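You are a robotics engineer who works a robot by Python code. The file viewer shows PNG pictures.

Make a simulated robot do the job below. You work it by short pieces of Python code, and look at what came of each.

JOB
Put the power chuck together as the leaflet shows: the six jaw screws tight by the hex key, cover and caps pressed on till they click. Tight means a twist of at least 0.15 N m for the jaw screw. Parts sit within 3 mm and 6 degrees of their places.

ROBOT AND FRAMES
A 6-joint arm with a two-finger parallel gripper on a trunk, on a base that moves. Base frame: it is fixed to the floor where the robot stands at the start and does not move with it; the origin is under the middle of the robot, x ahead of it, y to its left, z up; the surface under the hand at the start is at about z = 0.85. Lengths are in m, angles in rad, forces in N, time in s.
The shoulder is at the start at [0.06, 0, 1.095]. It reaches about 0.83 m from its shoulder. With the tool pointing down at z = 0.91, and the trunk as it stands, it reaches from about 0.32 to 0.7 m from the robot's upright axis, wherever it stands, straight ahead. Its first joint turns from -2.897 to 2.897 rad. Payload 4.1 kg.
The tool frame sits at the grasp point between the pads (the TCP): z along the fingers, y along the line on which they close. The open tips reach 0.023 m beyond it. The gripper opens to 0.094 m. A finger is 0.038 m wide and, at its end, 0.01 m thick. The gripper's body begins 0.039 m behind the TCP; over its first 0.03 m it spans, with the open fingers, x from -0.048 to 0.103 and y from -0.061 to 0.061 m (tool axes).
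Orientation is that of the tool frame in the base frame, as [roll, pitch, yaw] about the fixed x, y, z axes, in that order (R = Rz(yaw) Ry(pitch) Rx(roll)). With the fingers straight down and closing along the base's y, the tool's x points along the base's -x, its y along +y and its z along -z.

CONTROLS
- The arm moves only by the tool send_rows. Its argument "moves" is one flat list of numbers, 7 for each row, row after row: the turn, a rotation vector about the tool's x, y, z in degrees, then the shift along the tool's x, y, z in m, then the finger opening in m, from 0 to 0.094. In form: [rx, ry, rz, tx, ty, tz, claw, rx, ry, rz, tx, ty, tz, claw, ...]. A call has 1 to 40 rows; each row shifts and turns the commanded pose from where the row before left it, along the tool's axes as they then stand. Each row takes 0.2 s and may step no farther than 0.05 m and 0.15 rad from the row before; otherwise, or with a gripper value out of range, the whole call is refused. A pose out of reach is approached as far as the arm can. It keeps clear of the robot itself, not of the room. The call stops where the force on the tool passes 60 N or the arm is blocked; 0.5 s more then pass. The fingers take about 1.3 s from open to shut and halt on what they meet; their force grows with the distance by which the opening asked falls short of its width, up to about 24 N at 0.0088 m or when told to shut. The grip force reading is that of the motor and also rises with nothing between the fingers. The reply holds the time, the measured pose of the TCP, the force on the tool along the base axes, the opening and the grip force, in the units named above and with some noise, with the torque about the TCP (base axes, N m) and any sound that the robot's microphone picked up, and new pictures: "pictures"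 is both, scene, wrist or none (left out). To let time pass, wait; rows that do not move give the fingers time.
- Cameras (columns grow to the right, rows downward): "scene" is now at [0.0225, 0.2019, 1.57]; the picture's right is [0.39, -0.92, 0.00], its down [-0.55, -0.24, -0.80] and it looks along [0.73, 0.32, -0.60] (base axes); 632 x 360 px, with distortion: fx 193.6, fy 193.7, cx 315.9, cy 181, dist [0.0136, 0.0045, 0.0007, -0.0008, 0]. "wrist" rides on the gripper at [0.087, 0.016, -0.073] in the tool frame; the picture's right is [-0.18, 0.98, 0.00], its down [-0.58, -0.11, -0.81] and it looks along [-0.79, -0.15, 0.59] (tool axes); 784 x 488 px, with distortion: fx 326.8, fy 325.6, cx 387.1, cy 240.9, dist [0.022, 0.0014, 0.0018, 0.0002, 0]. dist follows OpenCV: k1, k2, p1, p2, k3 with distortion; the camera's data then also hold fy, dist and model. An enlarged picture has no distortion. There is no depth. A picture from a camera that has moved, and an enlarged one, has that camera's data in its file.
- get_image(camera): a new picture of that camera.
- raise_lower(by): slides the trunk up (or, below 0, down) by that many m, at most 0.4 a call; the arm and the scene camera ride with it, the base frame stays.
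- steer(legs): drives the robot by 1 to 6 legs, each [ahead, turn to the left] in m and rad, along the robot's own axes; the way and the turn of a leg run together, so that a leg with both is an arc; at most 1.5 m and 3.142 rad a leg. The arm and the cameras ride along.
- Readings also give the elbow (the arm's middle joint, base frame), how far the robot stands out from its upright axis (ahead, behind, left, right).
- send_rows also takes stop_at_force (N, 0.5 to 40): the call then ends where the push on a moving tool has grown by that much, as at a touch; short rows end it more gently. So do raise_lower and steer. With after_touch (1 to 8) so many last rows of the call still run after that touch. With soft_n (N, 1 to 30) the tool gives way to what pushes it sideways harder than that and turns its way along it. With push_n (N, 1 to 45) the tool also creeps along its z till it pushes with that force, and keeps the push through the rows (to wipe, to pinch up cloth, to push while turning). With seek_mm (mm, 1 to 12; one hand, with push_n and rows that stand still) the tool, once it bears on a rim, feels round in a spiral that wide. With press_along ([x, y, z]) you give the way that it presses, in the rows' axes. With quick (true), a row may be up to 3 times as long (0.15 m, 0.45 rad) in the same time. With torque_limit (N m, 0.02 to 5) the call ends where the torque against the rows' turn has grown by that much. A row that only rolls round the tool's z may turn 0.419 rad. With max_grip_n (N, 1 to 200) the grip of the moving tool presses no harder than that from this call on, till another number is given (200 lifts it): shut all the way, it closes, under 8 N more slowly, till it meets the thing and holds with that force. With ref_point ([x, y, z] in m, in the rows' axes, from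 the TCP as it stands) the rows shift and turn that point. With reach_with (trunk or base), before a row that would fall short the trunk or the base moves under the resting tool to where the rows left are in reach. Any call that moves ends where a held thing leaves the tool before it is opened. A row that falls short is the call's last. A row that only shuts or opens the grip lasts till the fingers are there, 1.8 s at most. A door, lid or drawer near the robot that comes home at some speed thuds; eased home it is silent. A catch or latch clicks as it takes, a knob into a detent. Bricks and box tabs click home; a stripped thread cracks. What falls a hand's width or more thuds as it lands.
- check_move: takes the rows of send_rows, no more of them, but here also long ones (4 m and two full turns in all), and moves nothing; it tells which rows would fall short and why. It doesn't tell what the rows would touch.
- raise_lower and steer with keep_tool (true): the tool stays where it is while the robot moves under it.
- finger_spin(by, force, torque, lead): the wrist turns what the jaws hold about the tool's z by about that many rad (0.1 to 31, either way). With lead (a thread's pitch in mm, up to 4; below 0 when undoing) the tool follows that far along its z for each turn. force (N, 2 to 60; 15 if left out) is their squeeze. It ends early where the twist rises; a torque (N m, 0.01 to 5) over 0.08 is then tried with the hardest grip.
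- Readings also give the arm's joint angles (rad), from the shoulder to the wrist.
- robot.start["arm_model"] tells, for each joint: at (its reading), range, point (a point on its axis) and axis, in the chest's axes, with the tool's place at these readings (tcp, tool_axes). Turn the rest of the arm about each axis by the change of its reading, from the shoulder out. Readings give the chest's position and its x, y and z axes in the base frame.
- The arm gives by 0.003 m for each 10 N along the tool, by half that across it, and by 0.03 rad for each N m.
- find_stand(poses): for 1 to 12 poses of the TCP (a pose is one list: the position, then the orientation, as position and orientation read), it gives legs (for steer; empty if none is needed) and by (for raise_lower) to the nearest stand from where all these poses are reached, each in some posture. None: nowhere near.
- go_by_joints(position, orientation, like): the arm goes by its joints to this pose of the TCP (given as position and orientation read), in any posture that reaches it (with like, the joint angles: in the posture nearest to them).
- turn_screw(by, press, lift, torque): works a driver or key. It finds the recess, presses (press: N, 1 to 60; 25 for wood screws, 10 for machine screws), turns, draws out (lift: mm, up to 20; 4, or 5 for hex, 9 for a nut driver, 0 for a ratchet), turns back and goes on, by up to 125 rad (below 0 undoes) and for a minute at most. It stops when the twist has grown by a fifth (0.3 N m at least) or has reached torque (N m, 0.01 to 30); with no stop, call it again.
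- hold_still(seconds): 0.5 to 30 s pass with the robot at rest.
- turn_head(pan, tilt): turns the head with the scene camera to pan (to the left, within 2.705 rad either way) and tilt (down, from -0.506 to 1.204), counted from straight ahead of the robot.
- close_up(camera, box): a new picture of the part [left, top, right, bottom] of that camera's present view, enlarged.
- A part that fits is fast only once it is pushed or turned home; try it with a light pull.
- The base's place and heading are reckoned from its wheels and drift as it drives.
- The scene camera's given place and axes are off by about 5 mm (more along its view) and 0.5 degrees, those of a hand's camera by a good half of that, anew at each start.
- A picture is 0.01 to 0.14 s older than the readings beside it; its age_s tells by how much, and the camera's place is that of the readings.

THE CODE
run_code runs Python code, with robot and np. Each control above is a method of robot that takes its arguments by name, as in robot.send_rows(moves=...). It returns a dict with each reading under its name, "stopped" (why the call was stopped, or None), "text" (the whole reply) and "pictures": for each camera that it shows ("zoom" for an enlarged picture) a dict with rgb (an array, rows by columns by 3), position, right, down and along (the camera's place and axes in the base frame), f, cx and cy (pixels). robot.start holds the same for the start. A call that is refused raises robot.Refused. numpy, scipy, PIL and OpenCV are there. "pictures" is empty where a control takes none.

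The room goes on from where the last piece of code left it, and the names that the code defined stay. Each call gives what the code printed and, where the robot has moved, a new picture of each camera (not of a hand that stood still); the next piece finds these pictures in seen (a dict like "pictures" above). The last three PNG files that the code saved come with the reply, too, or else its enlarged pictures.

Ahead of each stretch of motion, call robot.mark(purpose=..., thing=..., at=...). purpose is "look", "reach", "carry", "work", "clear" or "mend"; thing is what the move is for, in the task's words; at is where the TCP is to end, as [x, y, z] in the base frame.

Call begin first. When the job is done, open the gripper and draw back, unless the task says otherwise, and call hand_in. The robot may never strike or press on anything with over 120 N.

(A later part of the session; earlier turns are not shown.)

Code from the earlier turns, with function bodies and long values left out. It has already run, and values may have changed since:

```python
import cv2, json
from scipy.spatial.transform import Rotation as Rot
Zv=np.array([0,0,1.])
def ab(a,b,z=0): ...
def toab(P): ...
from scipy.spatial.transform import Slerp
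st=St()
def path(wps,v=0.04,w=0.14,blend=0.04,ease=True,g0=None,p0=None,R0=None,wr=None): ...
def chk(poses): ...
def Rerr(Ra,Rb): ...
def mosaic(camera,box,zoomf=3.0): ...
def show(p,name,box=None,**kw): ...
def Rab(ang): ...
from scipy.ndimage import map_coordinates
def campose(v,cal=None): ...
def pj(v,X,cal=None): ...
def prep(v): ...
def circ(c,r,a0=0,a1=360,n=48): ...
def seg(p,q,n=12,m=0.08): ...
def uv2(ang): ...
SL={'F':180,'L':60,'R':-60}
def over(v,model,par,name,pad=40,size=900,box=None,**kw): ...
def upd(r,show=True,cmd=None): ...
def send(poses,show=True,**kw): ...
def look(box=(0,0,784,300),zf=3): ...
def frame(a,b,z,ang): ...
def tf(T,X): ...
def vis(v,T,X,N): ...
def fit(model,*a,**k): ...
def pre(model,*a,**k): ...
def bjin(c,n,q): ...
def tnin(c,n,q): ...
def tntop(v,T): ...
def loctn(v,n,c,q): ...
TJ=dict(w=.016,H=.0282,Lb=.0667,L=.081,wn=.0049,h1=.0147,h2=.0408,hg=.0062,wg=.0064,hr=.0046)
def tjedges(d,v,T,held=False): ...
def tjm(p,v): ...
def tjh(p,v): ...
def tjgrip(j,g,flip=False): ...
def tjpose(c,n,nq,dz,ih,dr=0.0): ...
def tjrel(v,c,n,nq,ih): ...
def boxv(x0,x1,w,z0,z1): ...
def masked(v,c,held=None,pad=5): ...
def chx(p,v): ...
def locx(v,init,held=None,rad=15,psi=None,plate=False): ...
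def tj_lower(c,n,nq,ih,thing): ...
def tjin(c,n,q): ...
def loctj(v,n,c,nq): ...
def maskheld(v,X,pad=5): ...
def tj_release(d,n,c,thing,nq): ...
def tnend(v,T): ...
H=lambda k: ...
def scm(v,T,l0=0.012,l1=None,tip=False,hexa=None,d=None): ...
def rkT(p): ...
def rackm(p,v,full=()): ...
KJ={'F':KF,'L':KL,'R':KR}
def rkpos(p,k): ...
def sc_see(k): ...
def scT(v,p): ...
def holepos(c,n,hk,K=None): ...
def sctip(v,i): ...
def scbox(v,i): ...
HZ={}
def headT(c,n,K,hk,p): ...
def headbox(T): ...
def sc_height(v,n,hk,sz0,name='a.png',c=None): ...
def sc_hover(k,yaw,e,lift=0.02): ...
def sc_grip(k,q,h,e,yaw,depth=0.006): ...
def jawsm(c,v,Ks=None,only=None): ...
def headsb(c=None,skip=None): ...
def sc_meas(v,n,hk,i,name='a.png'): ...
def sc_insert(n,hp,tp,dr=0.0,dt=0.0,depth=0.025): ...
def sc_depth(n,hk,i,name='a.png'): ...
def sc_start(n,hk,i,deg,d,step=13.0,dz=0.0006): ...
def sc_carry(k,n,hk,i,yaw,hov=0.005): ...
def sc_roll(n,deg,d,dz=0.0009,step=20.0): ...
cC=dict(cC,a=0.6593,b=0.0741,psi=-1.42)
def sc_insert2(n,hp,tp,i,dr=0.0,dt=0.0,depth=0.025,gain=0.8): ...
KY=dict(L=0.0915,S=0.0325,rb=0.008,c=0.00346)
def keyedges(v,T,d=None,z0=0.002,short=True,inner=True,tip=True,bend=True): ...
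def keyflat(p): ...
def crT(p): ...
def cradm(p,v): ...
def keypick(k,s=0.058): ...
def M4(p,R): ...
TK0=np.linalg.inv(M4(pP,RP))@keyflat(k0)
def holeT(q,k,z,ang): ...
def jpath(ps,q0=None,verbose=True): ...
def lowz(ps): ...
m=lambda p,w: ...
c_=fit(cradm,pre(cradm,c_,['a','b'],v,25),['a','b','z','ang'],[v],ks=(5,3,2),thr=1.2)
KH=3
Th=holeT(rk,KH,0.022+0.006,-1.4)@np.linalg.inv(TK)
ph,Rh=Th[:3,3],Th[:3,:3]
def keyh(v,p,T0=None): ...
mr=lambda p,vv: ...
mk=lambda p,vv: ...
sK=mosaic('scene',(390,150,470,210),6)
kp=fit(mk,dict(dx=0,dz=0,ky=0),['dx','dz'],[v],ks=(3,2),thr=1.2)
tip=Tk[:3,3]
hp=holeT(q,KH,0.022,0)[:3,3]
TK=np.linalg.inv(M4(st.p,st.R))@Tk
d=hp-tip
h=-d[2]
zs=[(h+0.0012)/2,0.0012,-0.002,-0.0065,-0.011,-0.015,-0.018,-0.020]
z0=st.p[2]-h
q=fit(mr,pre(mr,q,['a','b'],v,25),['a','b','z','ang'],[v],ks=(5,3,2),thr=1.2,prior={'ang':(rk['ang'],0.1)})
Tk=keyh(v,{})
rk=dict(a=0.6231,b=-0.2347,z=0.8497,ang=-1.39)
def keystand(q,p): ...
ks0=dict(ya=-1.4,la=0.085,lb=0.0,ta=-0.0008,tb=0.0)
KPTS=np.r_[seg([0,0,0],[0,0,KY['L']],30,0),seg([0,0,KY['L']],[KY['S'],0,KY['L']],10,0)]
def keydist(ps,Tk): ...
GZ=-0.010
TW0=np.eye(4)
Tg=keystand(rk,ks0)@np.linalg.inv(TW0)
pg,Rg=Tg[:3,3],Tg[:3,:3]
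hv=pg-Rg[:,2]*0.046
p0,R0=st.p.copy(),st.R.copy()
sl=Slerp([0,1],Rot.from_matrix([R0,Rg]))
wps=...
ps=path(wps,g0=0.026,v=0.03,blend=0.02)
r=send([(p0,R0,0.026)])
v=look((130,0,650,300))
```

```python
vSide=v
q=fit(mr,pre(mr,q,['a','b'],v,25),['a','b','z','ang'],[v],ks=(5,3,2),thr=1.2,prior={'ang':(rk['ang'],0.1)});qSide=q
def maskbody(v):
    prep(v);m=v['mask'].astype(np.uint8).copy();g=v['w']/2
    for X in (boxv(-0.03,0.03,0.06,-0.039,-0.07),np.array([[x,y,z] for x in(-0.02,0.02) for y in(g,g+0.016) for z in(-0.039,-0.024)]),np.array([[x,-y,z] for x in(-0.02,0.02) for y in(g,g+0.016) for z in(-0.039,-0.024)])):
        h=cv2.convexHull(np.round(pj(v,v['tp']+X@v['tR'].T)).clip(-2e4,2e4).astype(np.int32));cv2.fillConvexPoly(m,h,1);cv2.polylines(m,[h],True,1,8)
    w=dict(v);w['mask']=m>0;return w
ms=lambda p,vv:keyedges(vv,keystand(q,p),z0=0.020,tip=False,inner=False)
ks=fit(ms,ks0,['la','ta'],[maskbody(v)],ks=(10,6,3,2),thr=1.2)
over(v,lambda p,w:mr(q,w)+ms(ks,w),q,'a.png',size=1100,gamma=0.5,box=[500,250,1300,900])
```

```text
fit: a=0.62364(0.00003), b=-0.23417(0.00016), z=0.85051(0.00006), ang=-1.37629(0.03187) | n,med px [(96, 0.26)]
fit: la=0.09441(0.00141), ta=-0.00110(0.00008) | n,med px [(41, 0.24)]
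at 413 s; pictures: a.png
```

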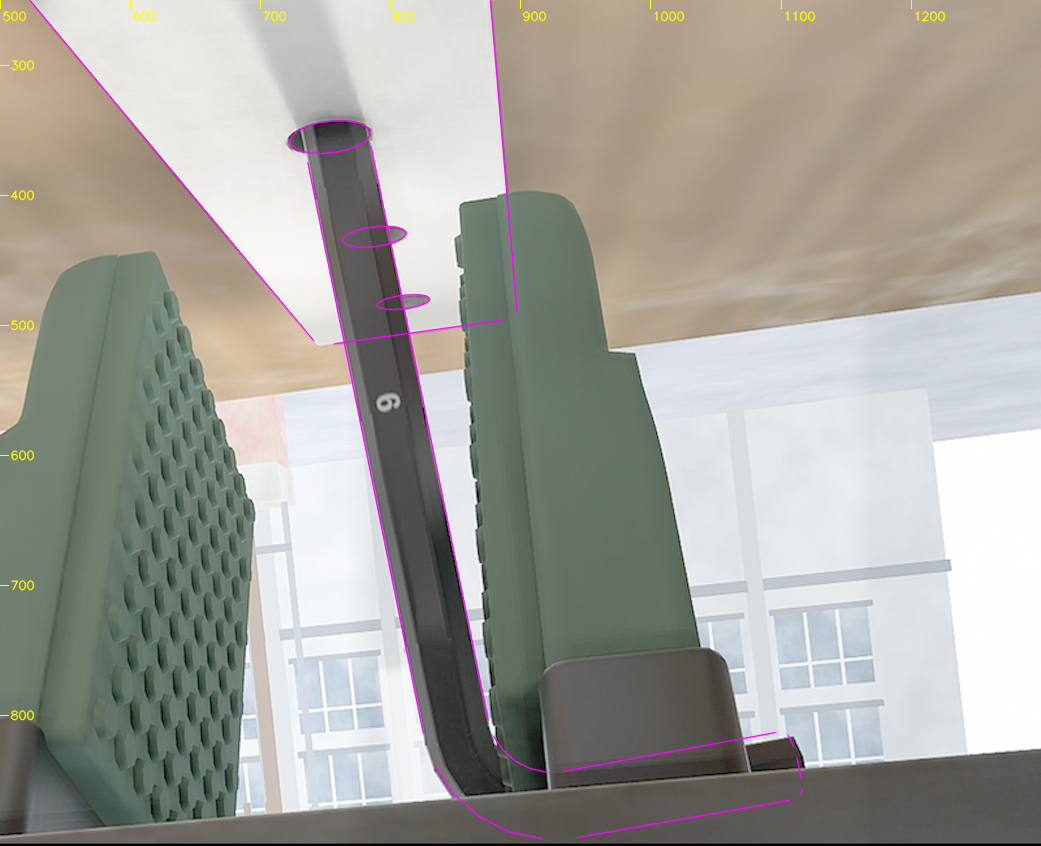

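```python
ks0=dict(ks)
Tg=keystand(rk,ks0)@np.linalg.inv(TW0);pg,Rg=Tg[:3,3],Tg[:3,:3];hv=pg-Rg[:,2]*0.046
p0,R0=st.p.copy(),st.R.copy();sl=Slerp([0,1],Rot.from_matrix([R0,Rg]))
wps=[(p0-R0[:,2]*0.042,R0,0.026),(p0-R0[:,2]*0.047+Zv*0.024+ab(0,-0.005,0),sl(0.3).as_matrix(),0.028),(hv+Zv*0.002,sl(0.9).as_matrix(),0.03),(hv,Rg,0.03)]
ps=path(wps,g0=0.026,v=0.03,blend=0.02);print((keydist(ps,keystand(rk,ks0))*1e3).round(1))
robot.mark(purpose='reach',thing='hex key',at=[float(x) for x in hv])
r=send(ps);print(r['joint angles'])
v=look((0,0,784,300));vTop=v
q=fit(mr,pre(mr,rk,['a','b'],v,25),['a','b','z','ang'],[v],ks=(5,3,2),thr=1.2,prior={'ang':(rk['ang'],0.1)});qTop=q
ms=lambda p,vv:keyedges(vv,keystand(qSide if vv['id']==vSide['id'] else qTop,p),z0=0.020,tip=False,inner=False)
over(v,lambda p,w:mr(q,w)+ms(ks0,w),q,'a.png',size=1000,gamma=0.5,box=[800,50,1500,800])
```

```text
[ 4.2 10.1 14.8 19.2 21.6 21.9 18.8 16.2 14.3 13.4 13.8 15.6 15.8 16.  16.3]
t 416.8 ab [ 0.6334 -0.2551  0.9808] F [ 0.1  0.5 -0.1] T [ 0.04 -0.01  0.  ] w 0.0292 gf 0.0 |  
[0.532, 0.618, 0.0, 1.82, -0.066, 0.784, -0.445]
fit: a=0.62315(0.00004), b=-0.23535(0.00003), z=0.85026(0.00007), ang=-1.40064(0.02215) | n,med px [(175, 0.52)]
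at 417 s; pictures: scene, wrist, c.png, a.png
```

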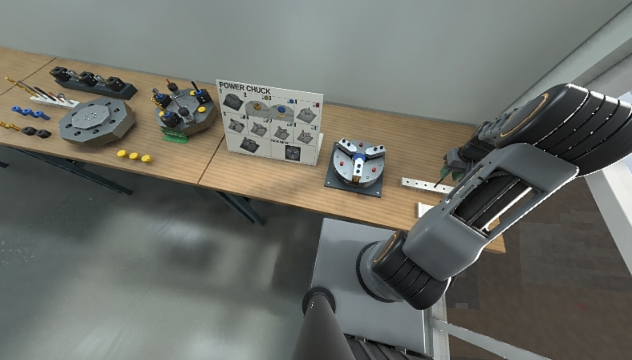

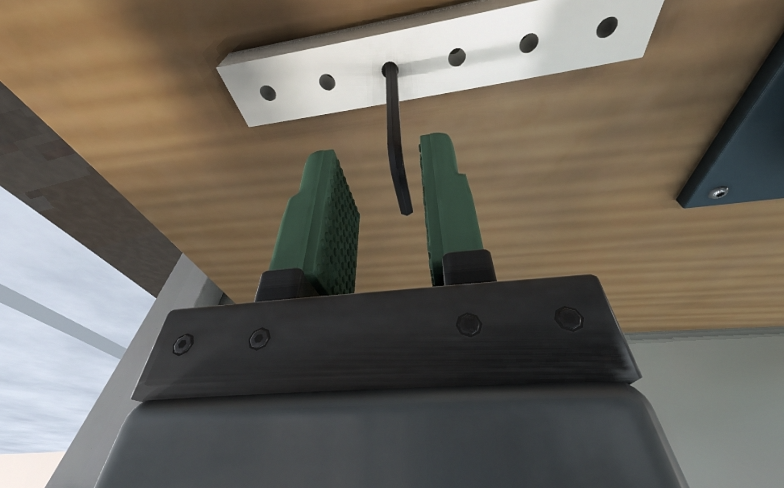

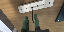

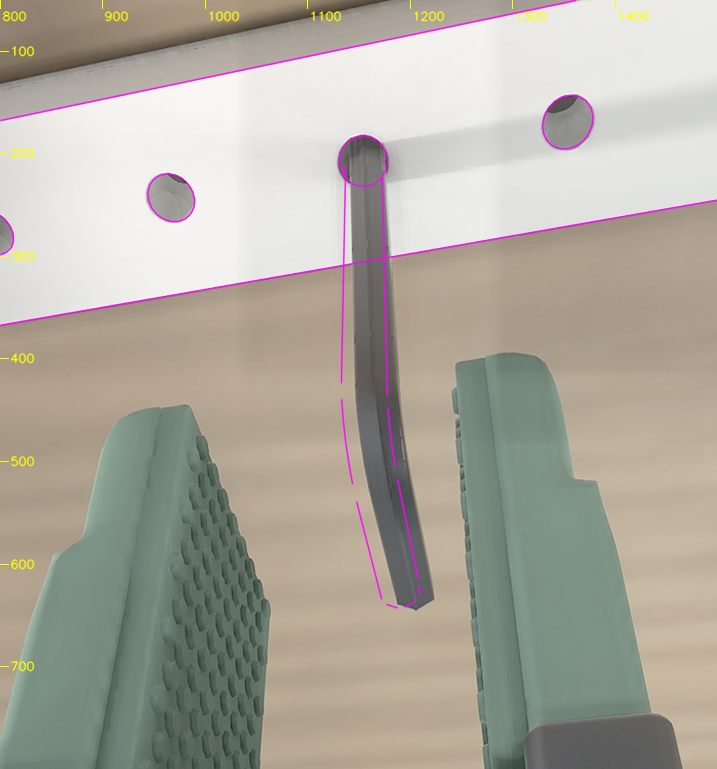

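```python
wS=maskbody(vSide)
k1_=fit(ms,dict(ks0,lb=0.02,tb=0.0),['lb','tb','ya'],[vTop],ks=(8,5,3,2),thr=1.2)
ks=fit(ms,dict(k1_,tz=0.0),['la','ta','lb','tb','ya','tz'],[wS,vTop],ks=(4,3,2),thr=1.2,prior={'tz':(0.0003,0.0003)})
over(vTop,lambda p,w:mr(qTop,w)+ms(ks,w),qTop,'a.png',size=1000,gamma=0.5,box=[900,150,1400,700])
over(vSide,lambda p,w:mr(qSide,w)+ms(ks,w),qSide,'b.png',size=1100,gamma=0.5,box=[500,250,1300,900])
Tk=keystand(qTop,ks);print((np.linalg.inv(M4(st.p,st.R))@Tk).round(4))
```

```text
fit: lb=0.01938(0.00151), tb=0.00031(0.00010), ya=-1.25685(0.17612) | n,med px [(71, 0.46)]
fit: la=0.09739(0.00171), ta=-0.00105(0.00009), lb=0.01983(0.00152), tb=0.00026(0.00011), ya=-1.09889(0.16303), tz=0.00043(0.00010) | n,med px [(40, 0.41), (80, 0.45)]
[[-1.      0.0044 -0.0068 -0.0001]
 [ 0.0042  0.9998  0.0179  0.0022]
 [ 0.0069  0.0179 -0.9998  0.1269]
 [ 0.      0.      0.      1.    ]]
at 417 s; pictures: a.png, b.png
```

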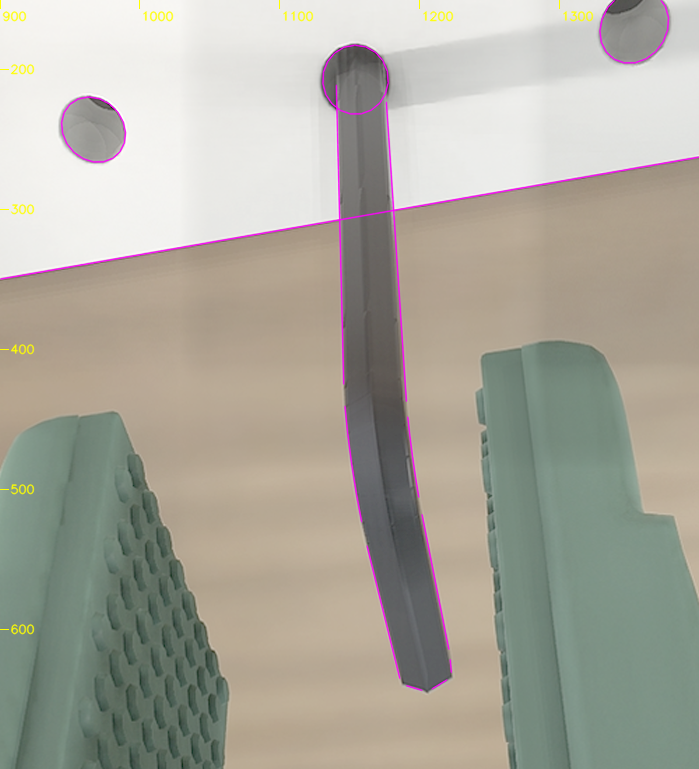

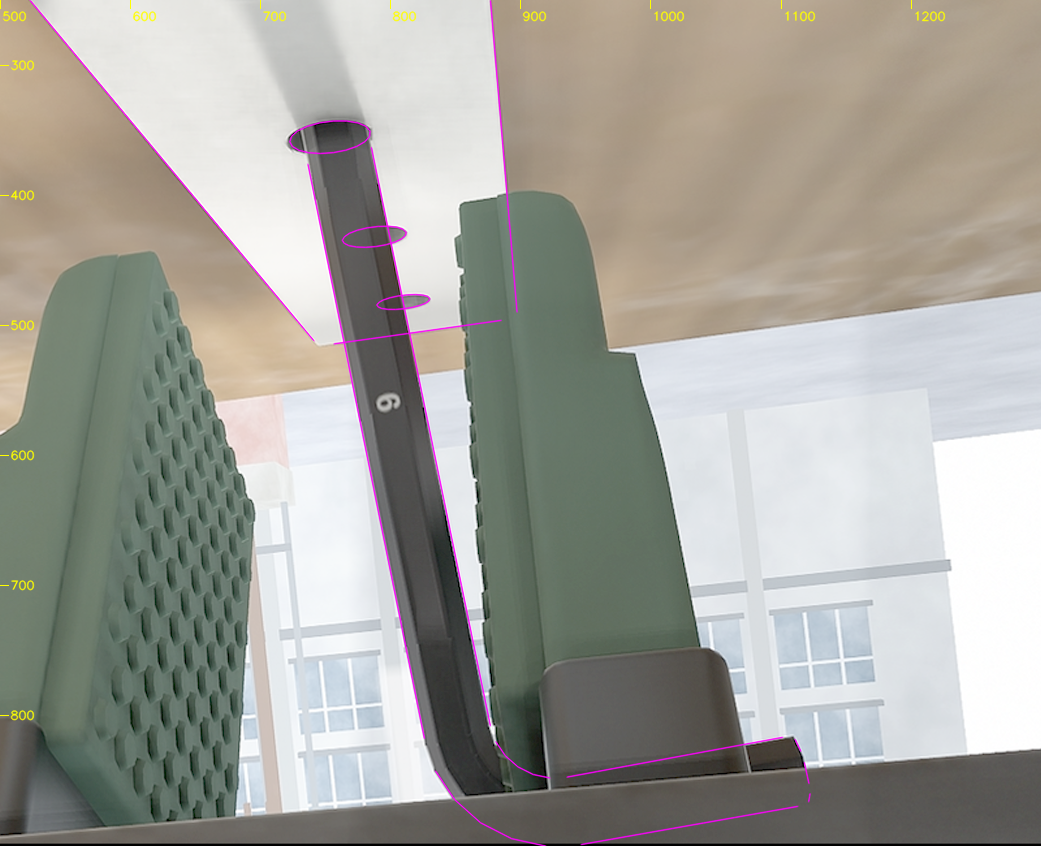

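```python
Tg=Tk@np.linalg.inv(TW0);pg,Rg=Tg[:3,3],Tg[:3,:3]
ps=path([(pg-Rg[:,2]*0.03,Rg,0.026),(pg,Rg,0.018)],v=0.018,blend=0.008);print((keydist(ps,Tk)*1e3).round(1))
robot.mark(purpose='reach',thing='hex key',at=[float(x) for x in pg])
r=send(ps)
v=look((0,0,784,300))
q=fit(mr,pre(mr,qTop,['a','b'],v,25),['a','b','z','ang'],[v],ks=(5,3,2),thr=1.2,prior={'ang':(qTop['ang'],0.1)})
Tk=keystand(q,ks);X=np.linalg.inv(M4(st.p,st.R))@Tk;print(X.round(4),'bend in tool',tf(X,[0,0,KY['L']]).round(4))
over(v,lambda p,w:mr(q,w)+keyedges(w,Tk,z0=0.02,tip=False,inner=False),q,'a.png',size=1000,gamma=0.5,box=[850,250,1450,900])
```

```text
[9.1 8.2 6.4 5.5]
t 418.6 ab [ 0.63   -0.2513  0.9352] F [ 0.4  0.2 -0.6] T [-0.01  0.   -0.01] w 0.0181 gf 0.1 |  
fit: a=0.62383(0.00003), b=-0.23495(0.00003), z=0.84994(0.00004), ang=-1.41874(0.01798) | n,med px [(174, 0.49)]
[[-1.     -0.0018  0.0023 -0.0009]
 [-0.0018  1.     -0.001   0.0003]
 [-0.0023 -0.001  -1.      0.0814]
 [ 0.      0.      0.      1.    ]] bend in tool [[-0.0007  0.0002 -0.0104]]
at 419 s; pictures: scene, wrist, c.png, a.png
```

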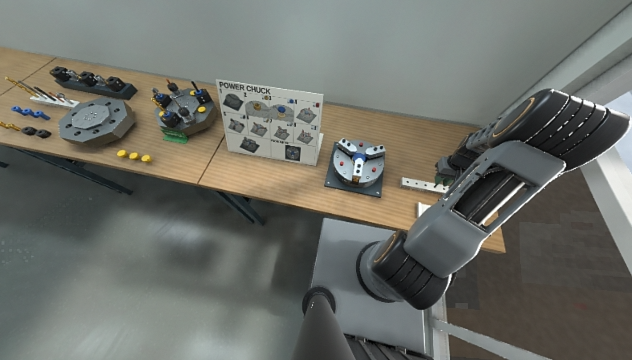

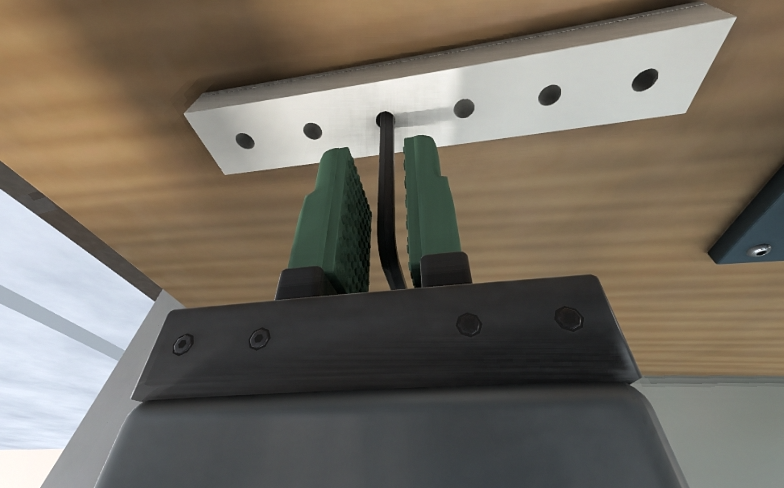

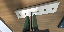

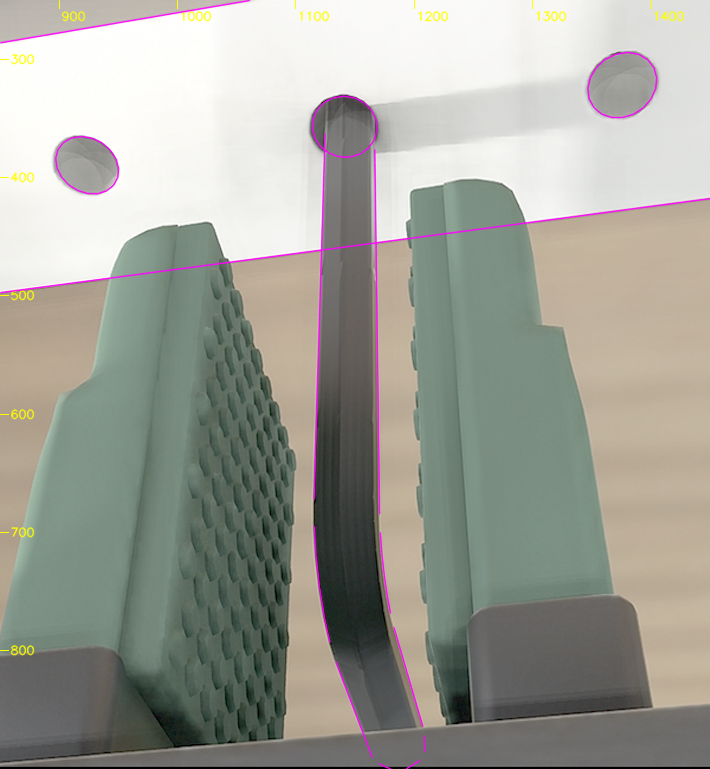

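```python
p1=st.p+st.R@[-0.00075,0.0002,0]
r=send([(p1,st.R,0.018),(p1,st.R,0.018),(p1,st.R,0.0)])
v=look((0,0,784,300))
q=fit(mr,pre(mr,q,['a','b'],v,25),['a','b','z','ang'],[v],ks=(5,3,2),thr=1.2,prior={'ang':(qTop['ang'],0.1)})
Tk=keystand(q,ks);X=np.linalg.inv(M4(st.p,st.R))@Tk;print(X.round(4),'bend in tool',tf(X,[0,0,KY['L']]).round(4))
over(v,lambda p,w:mr(q,w)+keyedges(w,Tk,z0=0.02,tip=False,inner=False),q,'a.png',size=1000,gamma=0.5,box=[850,250,1450,900])
```

```text
t 419.9 ab [ 0.63   -0.2516  0.936 ] F [-0.1 -0.  -0.5] T [-0.01 -0.03 -0.03] w 0.0058 gf 23.8 |  ['mean force: [0.2, -0.19, -0.14]']
fit: a=0.62312(0.00003), b=-0.23513(0.00003), z=0.85007(0.00004), ang=-1.42362(0.01760) | n,med px [(180, 0.53)]
[[-1.     -0.0016  0.002   0.0003]
 [-0.0016  1.     -0.0012  0.0001]
 [-0.002  -0.0012 -1.      0.0813]
 [ 0.      0.      0.      1.    ]] bend in tool [[ 0.0005 -0.     -0.0105]]
at 420 s; pictures: scene, wrist, c.png, a.png
```

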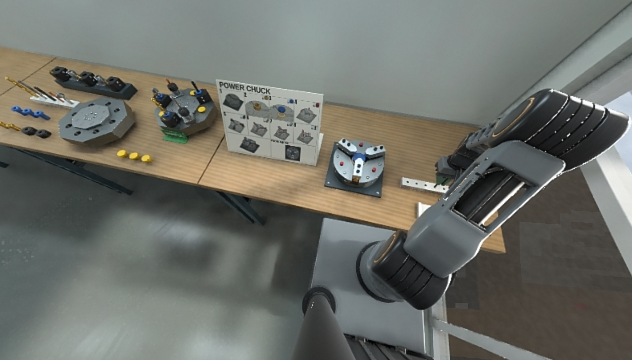

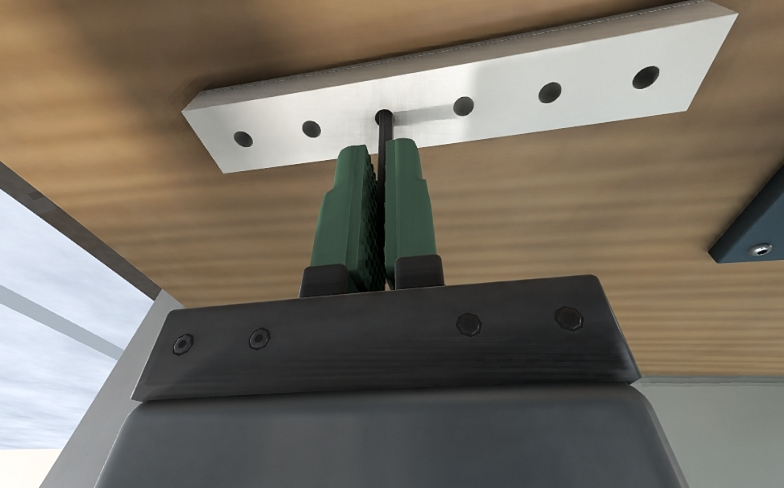

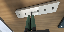

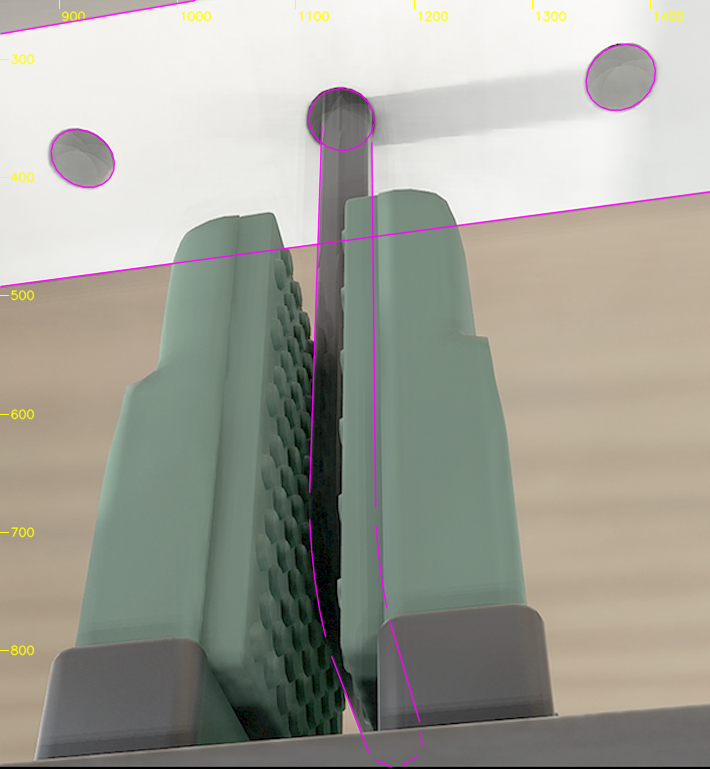

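```python
TW=X.copy();GRIPW=(st.p.copy(),st.R.copy(),dict(q));TIP=np.array([0.0003,0.0001,0.0813])
def headtop(n,hk,c=None): return headT(c or cC,n,dict(KJ[n],kz=0.0),hk,HZ[(n,hk)])[:3,3]
def keybox(v): return v['tp']+np.r_[circ([0,0,0.0813],0.0038),circ([0,0,0.0],0.0038)]@v['tR'].T
def hexm(v,T,ang,r=0.00365):
    P=circ([0,0,-0.0003],r,ang,ang+360,7);return [tf(T,seg(P[i],P[i+1],4,0.2)) for i in range(6)]
def key_meas(v,n,hk,name='a.png',fitkey=True):
    global TIP
    w=maskheld(v,keybox(v),4);w0=w
    for X_ in headsb(): w=maskheld(w,X_,10)
    c2=locx(w,cC,psi=cC['psi'],rad=15)
    mj=lambda p,vv:tjedges(TJ,vv,tjin(c2,n,p))
    K=fit(mj,dict(KJ[n]),['ro','kt','kz','ky'],[w],ks=(5,3,2),thr=1.2,prior={'kz':(0.0003,0.0001),'ky':(KJ[n]['ky'],0.5)})
    m=lambda p,vv:scm(vv,headT(c2,n,K,hk,p));h0=HZ[(n,hk)]
    p=fit(m,dict(h0),['sr','st','sz'],[w0],ks=(6,4,3,2),thr=1.0,prior={'sr':(0,0.0004),'st':(0,0.0004),'sz':(h0['sz'],0.0006)})
    T=headT(c2,n,K,hk,p);tp=v['tp']+v['tR']@TIP;u,t=uv2(SL[n]+c2['psi']);d=tp-T[:3,3]
    print('head r %.2f t %.2f gap %.2f | tip - head: r %.2f t %.2f z %.2f mm | jaw ro %.2f'%(p['sr']*1e3,p['st']*1e3,p['sz']*1e3,d@u*1e3,d@t*1e3,d[2]*1e3,K['ro']*1e3))
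    Tk=M4(v['tp'],v['tR'])@TW;x=pj(v,T[:3,3])[0]
    show(v,name,box=[x[0]-260,max(0,x[1]-220),x[0]+260,x[1]+240],size=1000,gamma=0.55,lines=[pj(v,L) for L in m(p,v)+mj(K,v)+keyedges(v,Tk,short=False,inner=False)])
    return c2,K,p,T,d
R=Rab(178.6);tg=headtop('R','h1')+Zv*0.006-R@TIP;p0,R0=st.p.copy(),st.R.copy()
up=path([(p0-R0[:,2]*0.026,R0,0.0)],v=0.012,ease=False);dd=tg-p0;dd[2]=0;dd/=np.linalg.norm(dd)
ps=up+path([(np.r_[(up[-1][0]+dd*0.02)[:2],tg[2]+0.025],R,0.0),(tg+Zv*0.025-dd*0.01,R,0.0),(tg,R,0.0)],p0=up[-1][0],R0=R0,g0=0.0,v=0.042,blend=0.05)
Xt=np.array([toab(p+Q@TIP) for p,Q,g in ps]);print(Xt.round(3));chk(ps)
robot.mark(purpose='carry',thing='hex key',at=[float(x) for x in tg])
r=send(ps);print(r['joint angles'])
v=look((0,0,784,300));c2,K,p,T,d=key_meas(v,'R','h1')
```

```text
[[ 0.622 -0.253  0.863]
 [ 0.623 -0.252  0.872]
 [ 0.624 -0.252  0.88 ]
 [ 0.626 -0.249  0.901]
 [ 0.631 -0.242  0.94 ]
 [ 0.635 -0.234  0.976]
 [ 0.642 -0.215  0.999]
 [ 0.651 -0.184  1.006]
 [ 0.661 -0.146  1.006]
 [ 0.672 -0.109  1.006]
 [ 0.682 -0.071  1.006]
 [ 0.693 -0.033  1.006]
 [ 0.7   -0.008  0.996]
 [ 0.701 -0.003  0.981]]
every row is in reach
t 423.2 ab [ 0.7015 -0.0025  1.0629] F [-0.6  0.4 -1.5] T [0. 0. 0.] w 0.0058 gf 24.3 |  
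[-0.045, 0.438, 0.0, 1.815, -0.002, 0.885, 0.084]
fit: a=0.65920(0.00020), b=0.07495(0.00010), z=0.91876(0.00031), psi=-1.40275(0.05205) | n,med px [(91, 0.31)]
fit: ro=0.10281(0.00010), kt=-0.00126(0.00011), kz=0.00034(0.00010), ky=-1.33525(0.15012) | n,med px [(35, 0.43)]
fit: sr=0.00022(0.00016), st=0.00013(0.00018), sz=0.00416(0.00048) | n,med px [(26, 0.26)]
head r 0.22 t 0.13 gap 4.16 | tip - head: r -0.56 t 0.66 z 6.30 mm | jaw ro 102.81
at 423 s; pictures: scene, wrist, c.png, a.png
```

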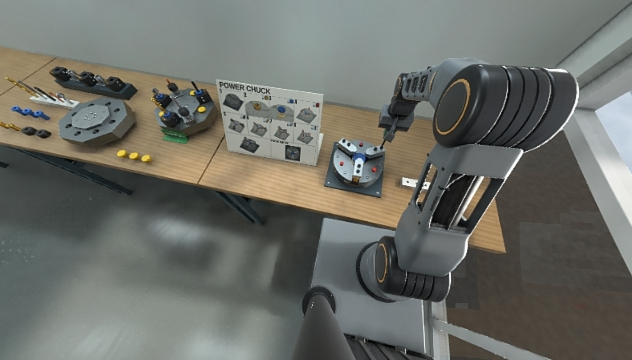

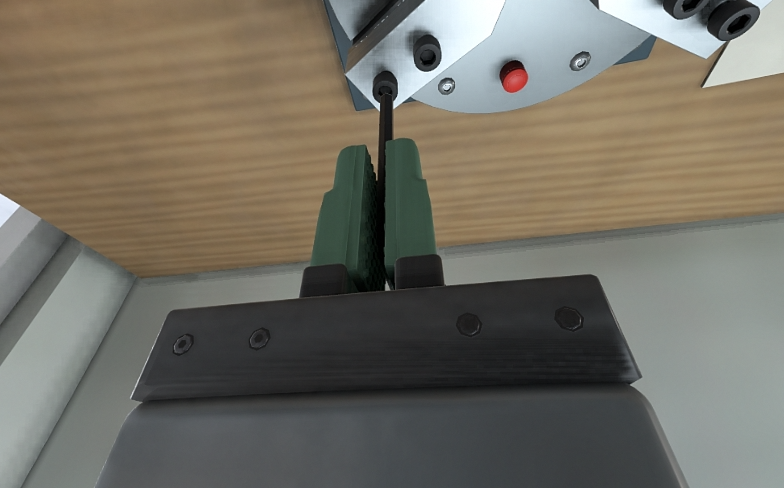

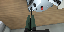

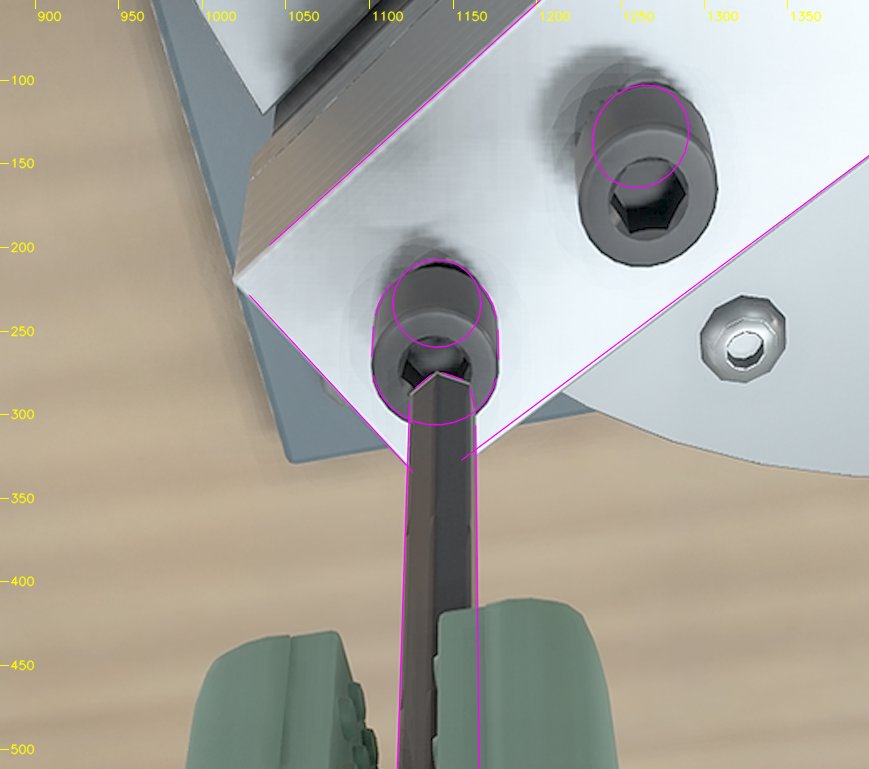

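```python
robot.mark(purpose='work',thing='jaw screw, by the hex key',at=[float(x) for x in st.p-Zv*0.012])
t0=st.r['t'];r=upd(robot.turn_screw(by=35,press=10,lift=5,torque=0.25));print(r['text']);print(r['t']-t0,Rerr(Rab(178.6),st.mR))
v=look((0,0,784,300));show(v,'a.png',box=[800,0,1500,600],size=1000,gamma=0.55)
```

```text
t 485.8 ab [0.7037 0.0013 1.0568] F [ 0.1 -0.3  1.3] T [-0.    0.02  0.  ] w 0.0058 gf 23.7 | the bit has found no recess ['mean force: [-0.15, -0.09, 3.14]', 'turned: 0.0']
t: 485.8
position: [0.6368, 0.3001, 1.0566]
orientation: [-3.123, -0.019, -2.595]
contact_force: [0.2, -0.2, 1.3]
mean force: [-0.15, -0.09, 3.14]
torque: [-0.01, 0.02, 0.0]
gripper_width: 0.0058
gripper_force: 23.7
joint angles: [-0.059, 0.463, 0.0, 1.796, -0.024, 0.901, -0.019]
elbow: [0.3902, 0.1652, 1.4193]
trunk travel left (down, up): [-0.587, 0.003]
robot x, y, heading: [0.1852, 0.0539, 0.45]
stands out: [0.562, 0.26, 0.29, 0.268]
chest position: [0.1869, 0.055, 1.1568]
chest axes: [[0.8996, 0.4366, 0.0], [-0.4366, 0.8996, -0.0001], [-0.0001, 0.0001, 1.0]]
head pan, tilt: [0.199, 1.1]
turned: 0.0
stopped: the bit has found no recess
62.60000000000002 [-1.4487  0.4739  7.6316]
at 486 s; pictures: scene, wrist, c.png, a.png
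```

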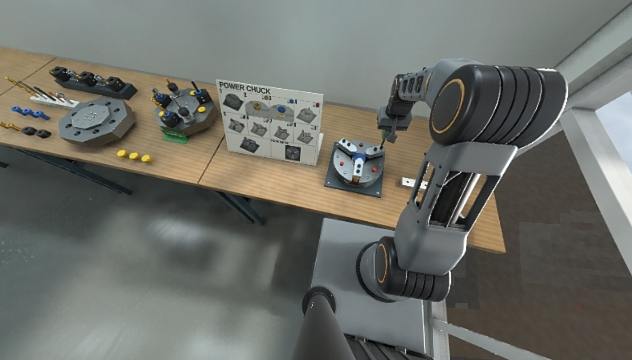

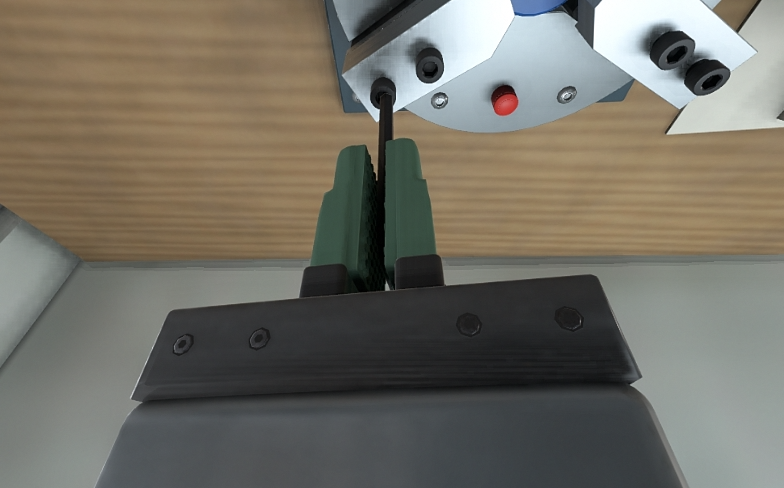

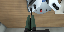

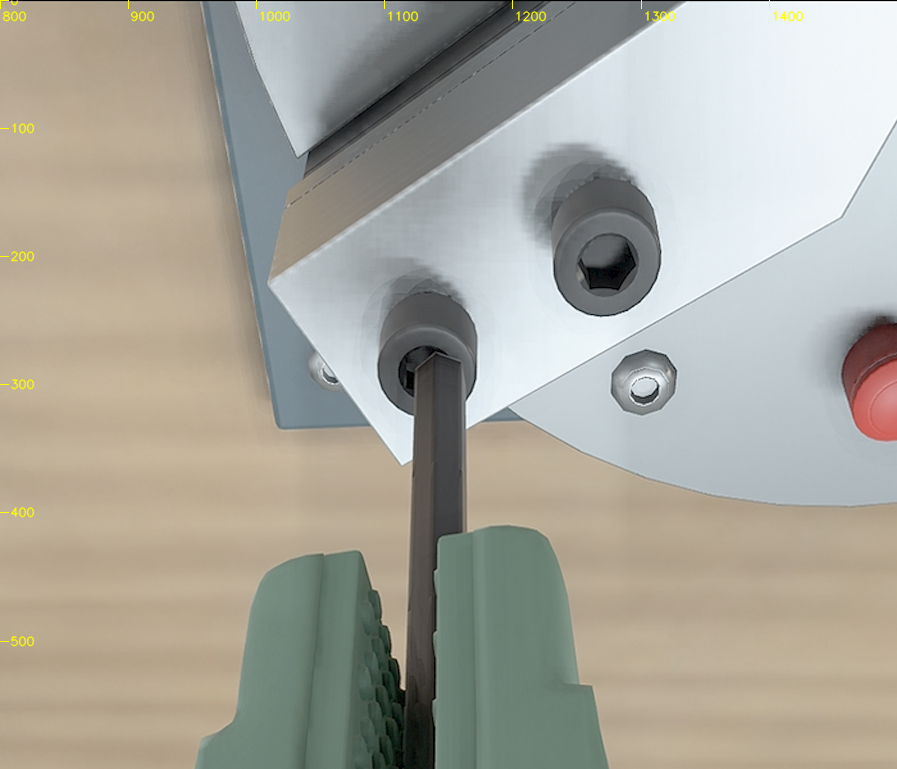

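```python
c2,K,p,T,d=key_meas(v,'R','h1','b.png')
def zoomat(X,v,half=(65,40)):
    x=pj(v,X)[0];u0=387.1+(x[0]-v['cx'])/v['f']*326.8;v0=240.9+(x[1]-v['cy'])/v['f']*325.6
    u0=np.clip(u0,66,784-66);v0=np.clip(v0,41,488-41)
    z=mosaic('wrist',(u0-65,v0-40,u0+65,v0+40),6)
    for k in ('position','right','down','along','tp','tR'): z[k]=v[k]
    z['id']=v['id']+'z';return z
z=zoomat(T[:3,3]+ab(-0.006,0.011,0),v);show(z,'a.png',box=[150,60,660,440],size=1400,gamma=0.45)
```

```text
fit: a=0.65997(0.00022), b=0.07534(0.00013), z=0.91769(0.00036), psi=-1.42148(0.05400) | n,med px [(89, 0.34)]
fit: ro=0.10224(0.00008), kt=-0.00034(0.00011), kz=0.00031(0.00010), ky=-0.16856(0.13004) | n,med px [(33, 0.35)]
fit: sr=0.00035(0.00014), st=-0.00021(0.00019), sz=0.00396(0.00048) | n,med px [(24, 0.33)]
head r 0.35 t -0.21 gap 3.96 | tip - head: r -1.71 t 0.83 z 1.69 mm | jaw ro 102.24
at 486 s; pictures: b.png, a.png
```

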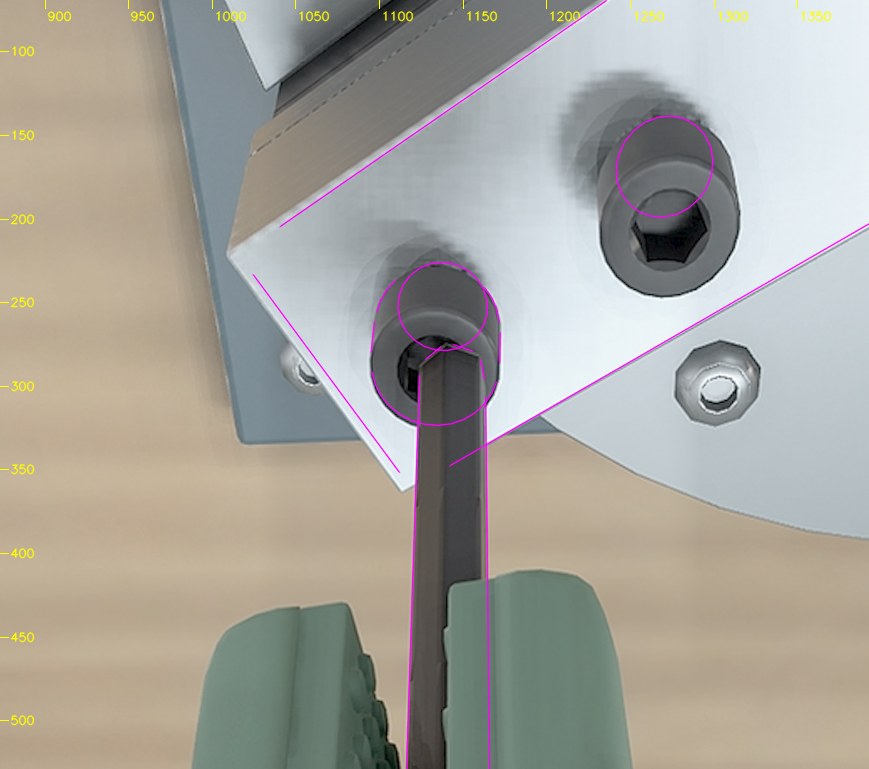

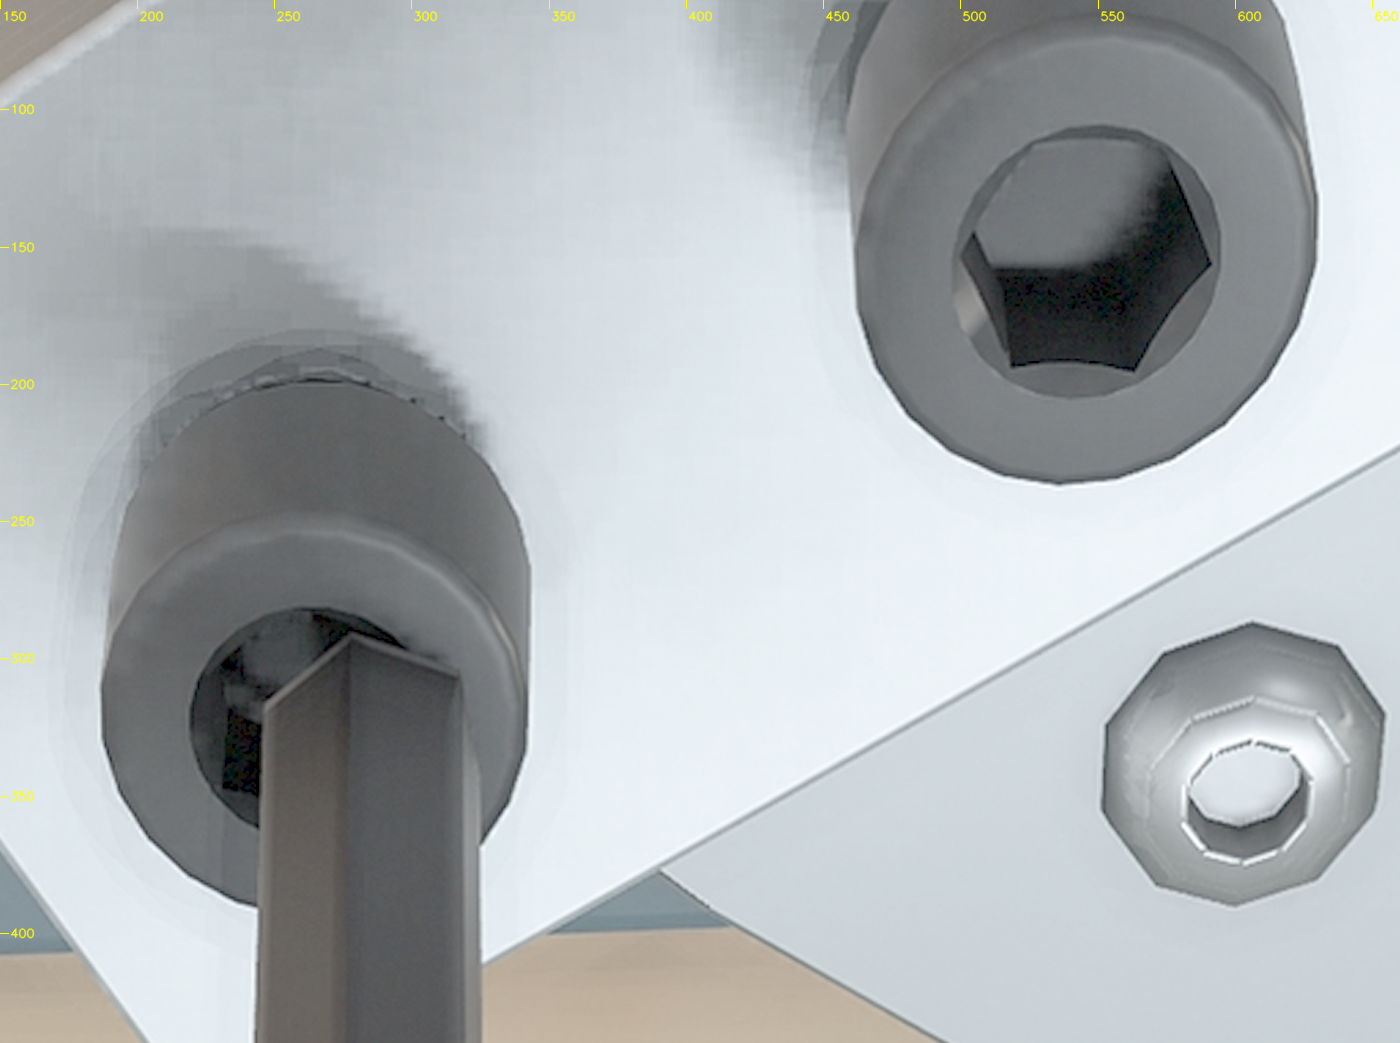

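```python
SK=dict(rc=0.00375,af=0.00308,kc=0.8,dp=0.0044)
def sockm(v,T,ang,d=None,floor=False):
    d=dict(SK,**{k:d[k] for k in SK if d and k in d});rc,af,kc=d['rc'],d['af'],d['kc'];E=[circ([0,0,0],rc,0,352,36)]
    for k in range(6):
        a_=np.radians(ang+30+60*k);n=np.array([np.cos(a_),np.sin(a_),0]);t=np.array([-n[1],n[0],0]);s=np.linspace(-1,1,9)*af*0.577*0.85
        X=af*n+s[:,None]*t-Zv*((rc-np.hypot(af,s))*kc)[:,None]
        if vis(v,T,X,[-n]): E.append(X)
    return [tf(T,X) for X in E]
def topm(v,T):
    o=np.linalg.inv(T)@np.r_[campose(v)[0],1];return scm(v,T)
def hT(p):
    T=np.eye(4);T[:3,:3]=frame(0,0,0,0)[:3,:3];T[:3,3]=ab(p['a'],p['b'],p['z']);return T
def bestang(v,T,rng=np.arange(0,60,2.0)):
    prep(v);im=cv2.GaussianBlur(np.asarray(v['rgb']).astype(np.float32).mean(2),(0,0),1.0);gy,gx=np.gradient(np.sqrt(im+4));sc=[]
    for a_ in rng:
        tot=[]
        for L in sockm(v,T,a_)[1:]:
            uv=pj(v,L);tg=np.gradient(uv,axis=0);nn=np.c_[-tg[:,1],tg[:,0]];nn/=np.linalg.norm(nn,axis=1)[:,None]
            ij=np.round(uv).astype(int).clip(0,[im.shape[1]-1,im.shape[0]-1]);ok=~v['mask'][ij[:,1],ij[:,0]]
            g=np.abs(map_coordinates(gx,uv.T[::-1],order=1)*nn[:,0]+map_coordinates(gy,uv.T[::-1],order=1)*nn[:,1]);tot+=list(g[ok])
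        sc.append(np.mean(tot) if len(tot)>3 else 0)
    return rng[int(np.argmax(sc))],np.array(sc)
from scipy.ndimage import map_coordinates
x=toab(headT(c2,'R',K,'h2',HZ[('R','h2')])[:3,3]);h2=dict(a=x[0],b=x[1],z=x[2])
m=lambda p,vv:scm(vv,hT(p))+sockm(vv,hT(p),0,p)[:1]
h2=fit(m,pre(m,dict(h2,rc=0.00375),['a','b'],z,25),['a','b','rc'],[z],ks=(6,4,2),thr=0.8);SK['rc']=h2['rc']
an,sc=bestang(z,hT(h2));print(an,sc.round(2))
m=lambda p,vv:scm(vv,hT(p))+sockm(vv,hT(p),p['hx'],p)
h2=fit(m,dict(h2,hx=an,af=0.00308,kc=0.8),['a','b','rc','hx','af','kc'],[z],ks=(4,3,2),thr=0.8)
over(z,m,h2,'a.png',size=900,gamma=0.45,pad=20)
```

```text
fit: a=0.68978(0.00002), b=0.02114(0.00002), rc=0.00382(0.00001) | n,med px [(61, 0.19)]
24.0 [0.2  0.22 0.25 0.25 0.29 0.34 0.36 0.42 0.48 0.58 0.73 0.94 1.08 1.03 0.83 0.64 0.52 0.42 0.34 0.28 0.26 0.25 0.25 0.24 0.21 0.2  0.2  0.21 0.2
 0.18]
fit: a=0.68978(0.00002), b=0.02114(0.00001), rc=0.00382(0.00001), hx=24.33085(0.71426), af=0.00313(0.00004), kc=1.02689(0.24173) | n,med px [(88, 0.11)]
at 486 s; pictures: a.png
```

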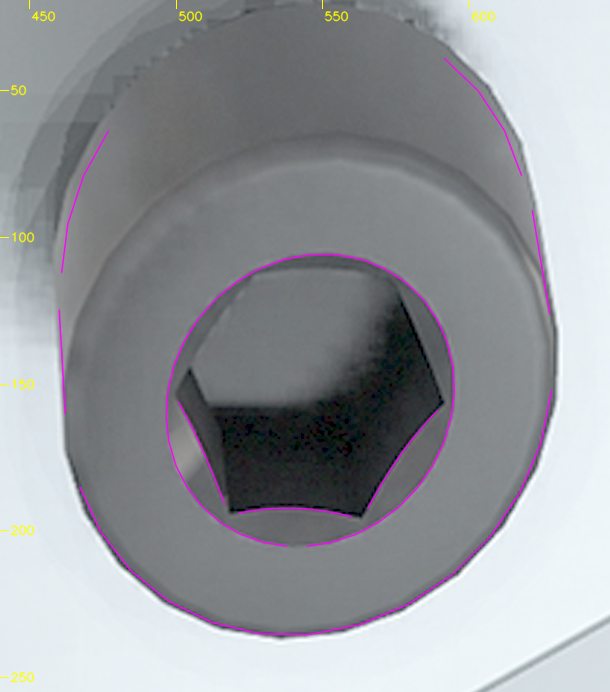

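```python
SK.update(rc=0.00382,af=0.00313,kc=1.0)
def sockm(v,T,ang,d=None,allf=True):
    d=dict(SK,**{k:d[k] for k in SK if d and k in d});rc,af,kc=d['rc'],d['af'],d['kc'];E=[circ([0,0,0],rc,0,352,36)]
    for k in range(6):
        a_=np.radians(ang+30+60*k);n=np.array([np.cos(a_),np.sin(a_),0]);t=np.array([-n[1],n[0],0]);s=np.linspace(-1,1,9)*af*0.577*0.85
        X=af*n+s[:,None]*t-Zv*((rc-np.hypot(af,s))*kc)[:,None]
        if vis(v,T,X,[-n]) or allf: E.append(X)
    return [tf(T,X) for X in E]
def keyT(v,p):
    T=TW.copy();T[:3,3]=[p['tx'],p['ty'],p['tz']];T[:3,:3]=Rot.from_rotvec([p.get('kx',0),p.get('ky',0),p.get('kr',0)]).as_matrix()@np.diag([-1.,1,-1]);return M4(v['tp'],v['tR'])@T
def tipm(p,v):
    T=keyT(v,p);c=KY['c'];P=[np.array([c*np.cos(a),c*np.sin(a),0.0001]) for a in np.radians([120,180,240])];E=[seg(P[0],P[1],8,.12),seg(P[1],P[2],8,.12)]
    o=np.linalg.inv(T)@np.r_[campose(v)[0],1]
    for a in np.radians([240,60]): E.append(seg([c*np.cos(a),c*np.sin(a),0.002],[c*np.cos(a),c*np.sin(a),0.03],20,0))
    return [tf(T,X) for X in E]
def keyhull(v,p): return tf(keyT(v,p),np.r_[circ([0,0,0],KY['c'],0,360,7),circ([0,0,0.07],KY['c'],0,360,7)])
kt=dict(tx=0.0003,ty=0.0001,tz=0.0813)
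kt=fit(tipm,kt,['tx','ty','kx','kr'] if False else ['tx','ty'],[z],ks=(5,3,2),thr=0.8)
zm=maskheld(z,keyhull(z,kt),3);tp=keyT(z,kt)[:3,3]
m0=lambda p,vv:scm(vv,hT(p))+sockm(vv,hT(p),0)[:1]
x=toab(T[:3,3]);h1=dict(a=x[0]+0.001,b=x[1],z=tp[2])
h1=fit(m0,pre(m0,h1,['a','b'],z,25),['a','b'],[zm],ks=(6,4,2),thr=0.8)
h1z=fit(m0,h1,['a','b','z'],[zm],ks=(3,2),thr=0.8)
an,sc=bestang(zm,hT(h1));print(an,sc.round(2))
m=lambda p,vv:scm(vv,hT(p))+sockm(vv,hT(p),p['hx'])
h1=fit(m,dict(h1,hx=an),['a','b','hx'],[zm],ks=(3,2),thr=0.8)
def yawof(R): x=toab(R[:,0]);return np.degrees(np.arctan2(x[1],x[0]))%360
print('tip-head',(toab(tp-hT(h1)[:3,3])*1e3).round(2),'key yaw',yawof(st.R),yawof(st.R)%60,'hex',h1['hx'])
over(z,lambda p,vv:m(p,vv)+tipm(kt,vv),h1,'a.png',size=900,gamma=0.45,box=[160,170,380,450])
```

```text
fit: tx=0.00022(0.00003), ty=0.00004(0.00002) | n,med px [(43, 0.16)]
fit: a=0.70115(0.00003), b=-0.00196(0.00002) | n,med px [(44, 0.28)]
fit: a=0.70119(0.00027), b=-0.00197(0.00005), z=0.97527(0.00049) | n,med px [(44, 0.26)]
0.0 [0.24 0.23 0.22 0.2  0.19 0.18 0.15 0.16 0.15 0.15 0.17 0.17 0.17 0.16 0.17 0.17 0.16 0.15 0.15 0.15 0.15 0.15 0.15 0.16 0.17 0.16 0.17 0.18 0.19
 0.21]
fit: a=0.70114(0.00003), b=-0.00196(0.00002), hx=1.08631(1.69830) | n,med px [(64, 0.37)]
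tip-head [0.43 1.72 0.  ] key yaw 186.24406437894538 6.244064378945382 hex 1.086305561349408
at 486 s; pictures: a.png
```

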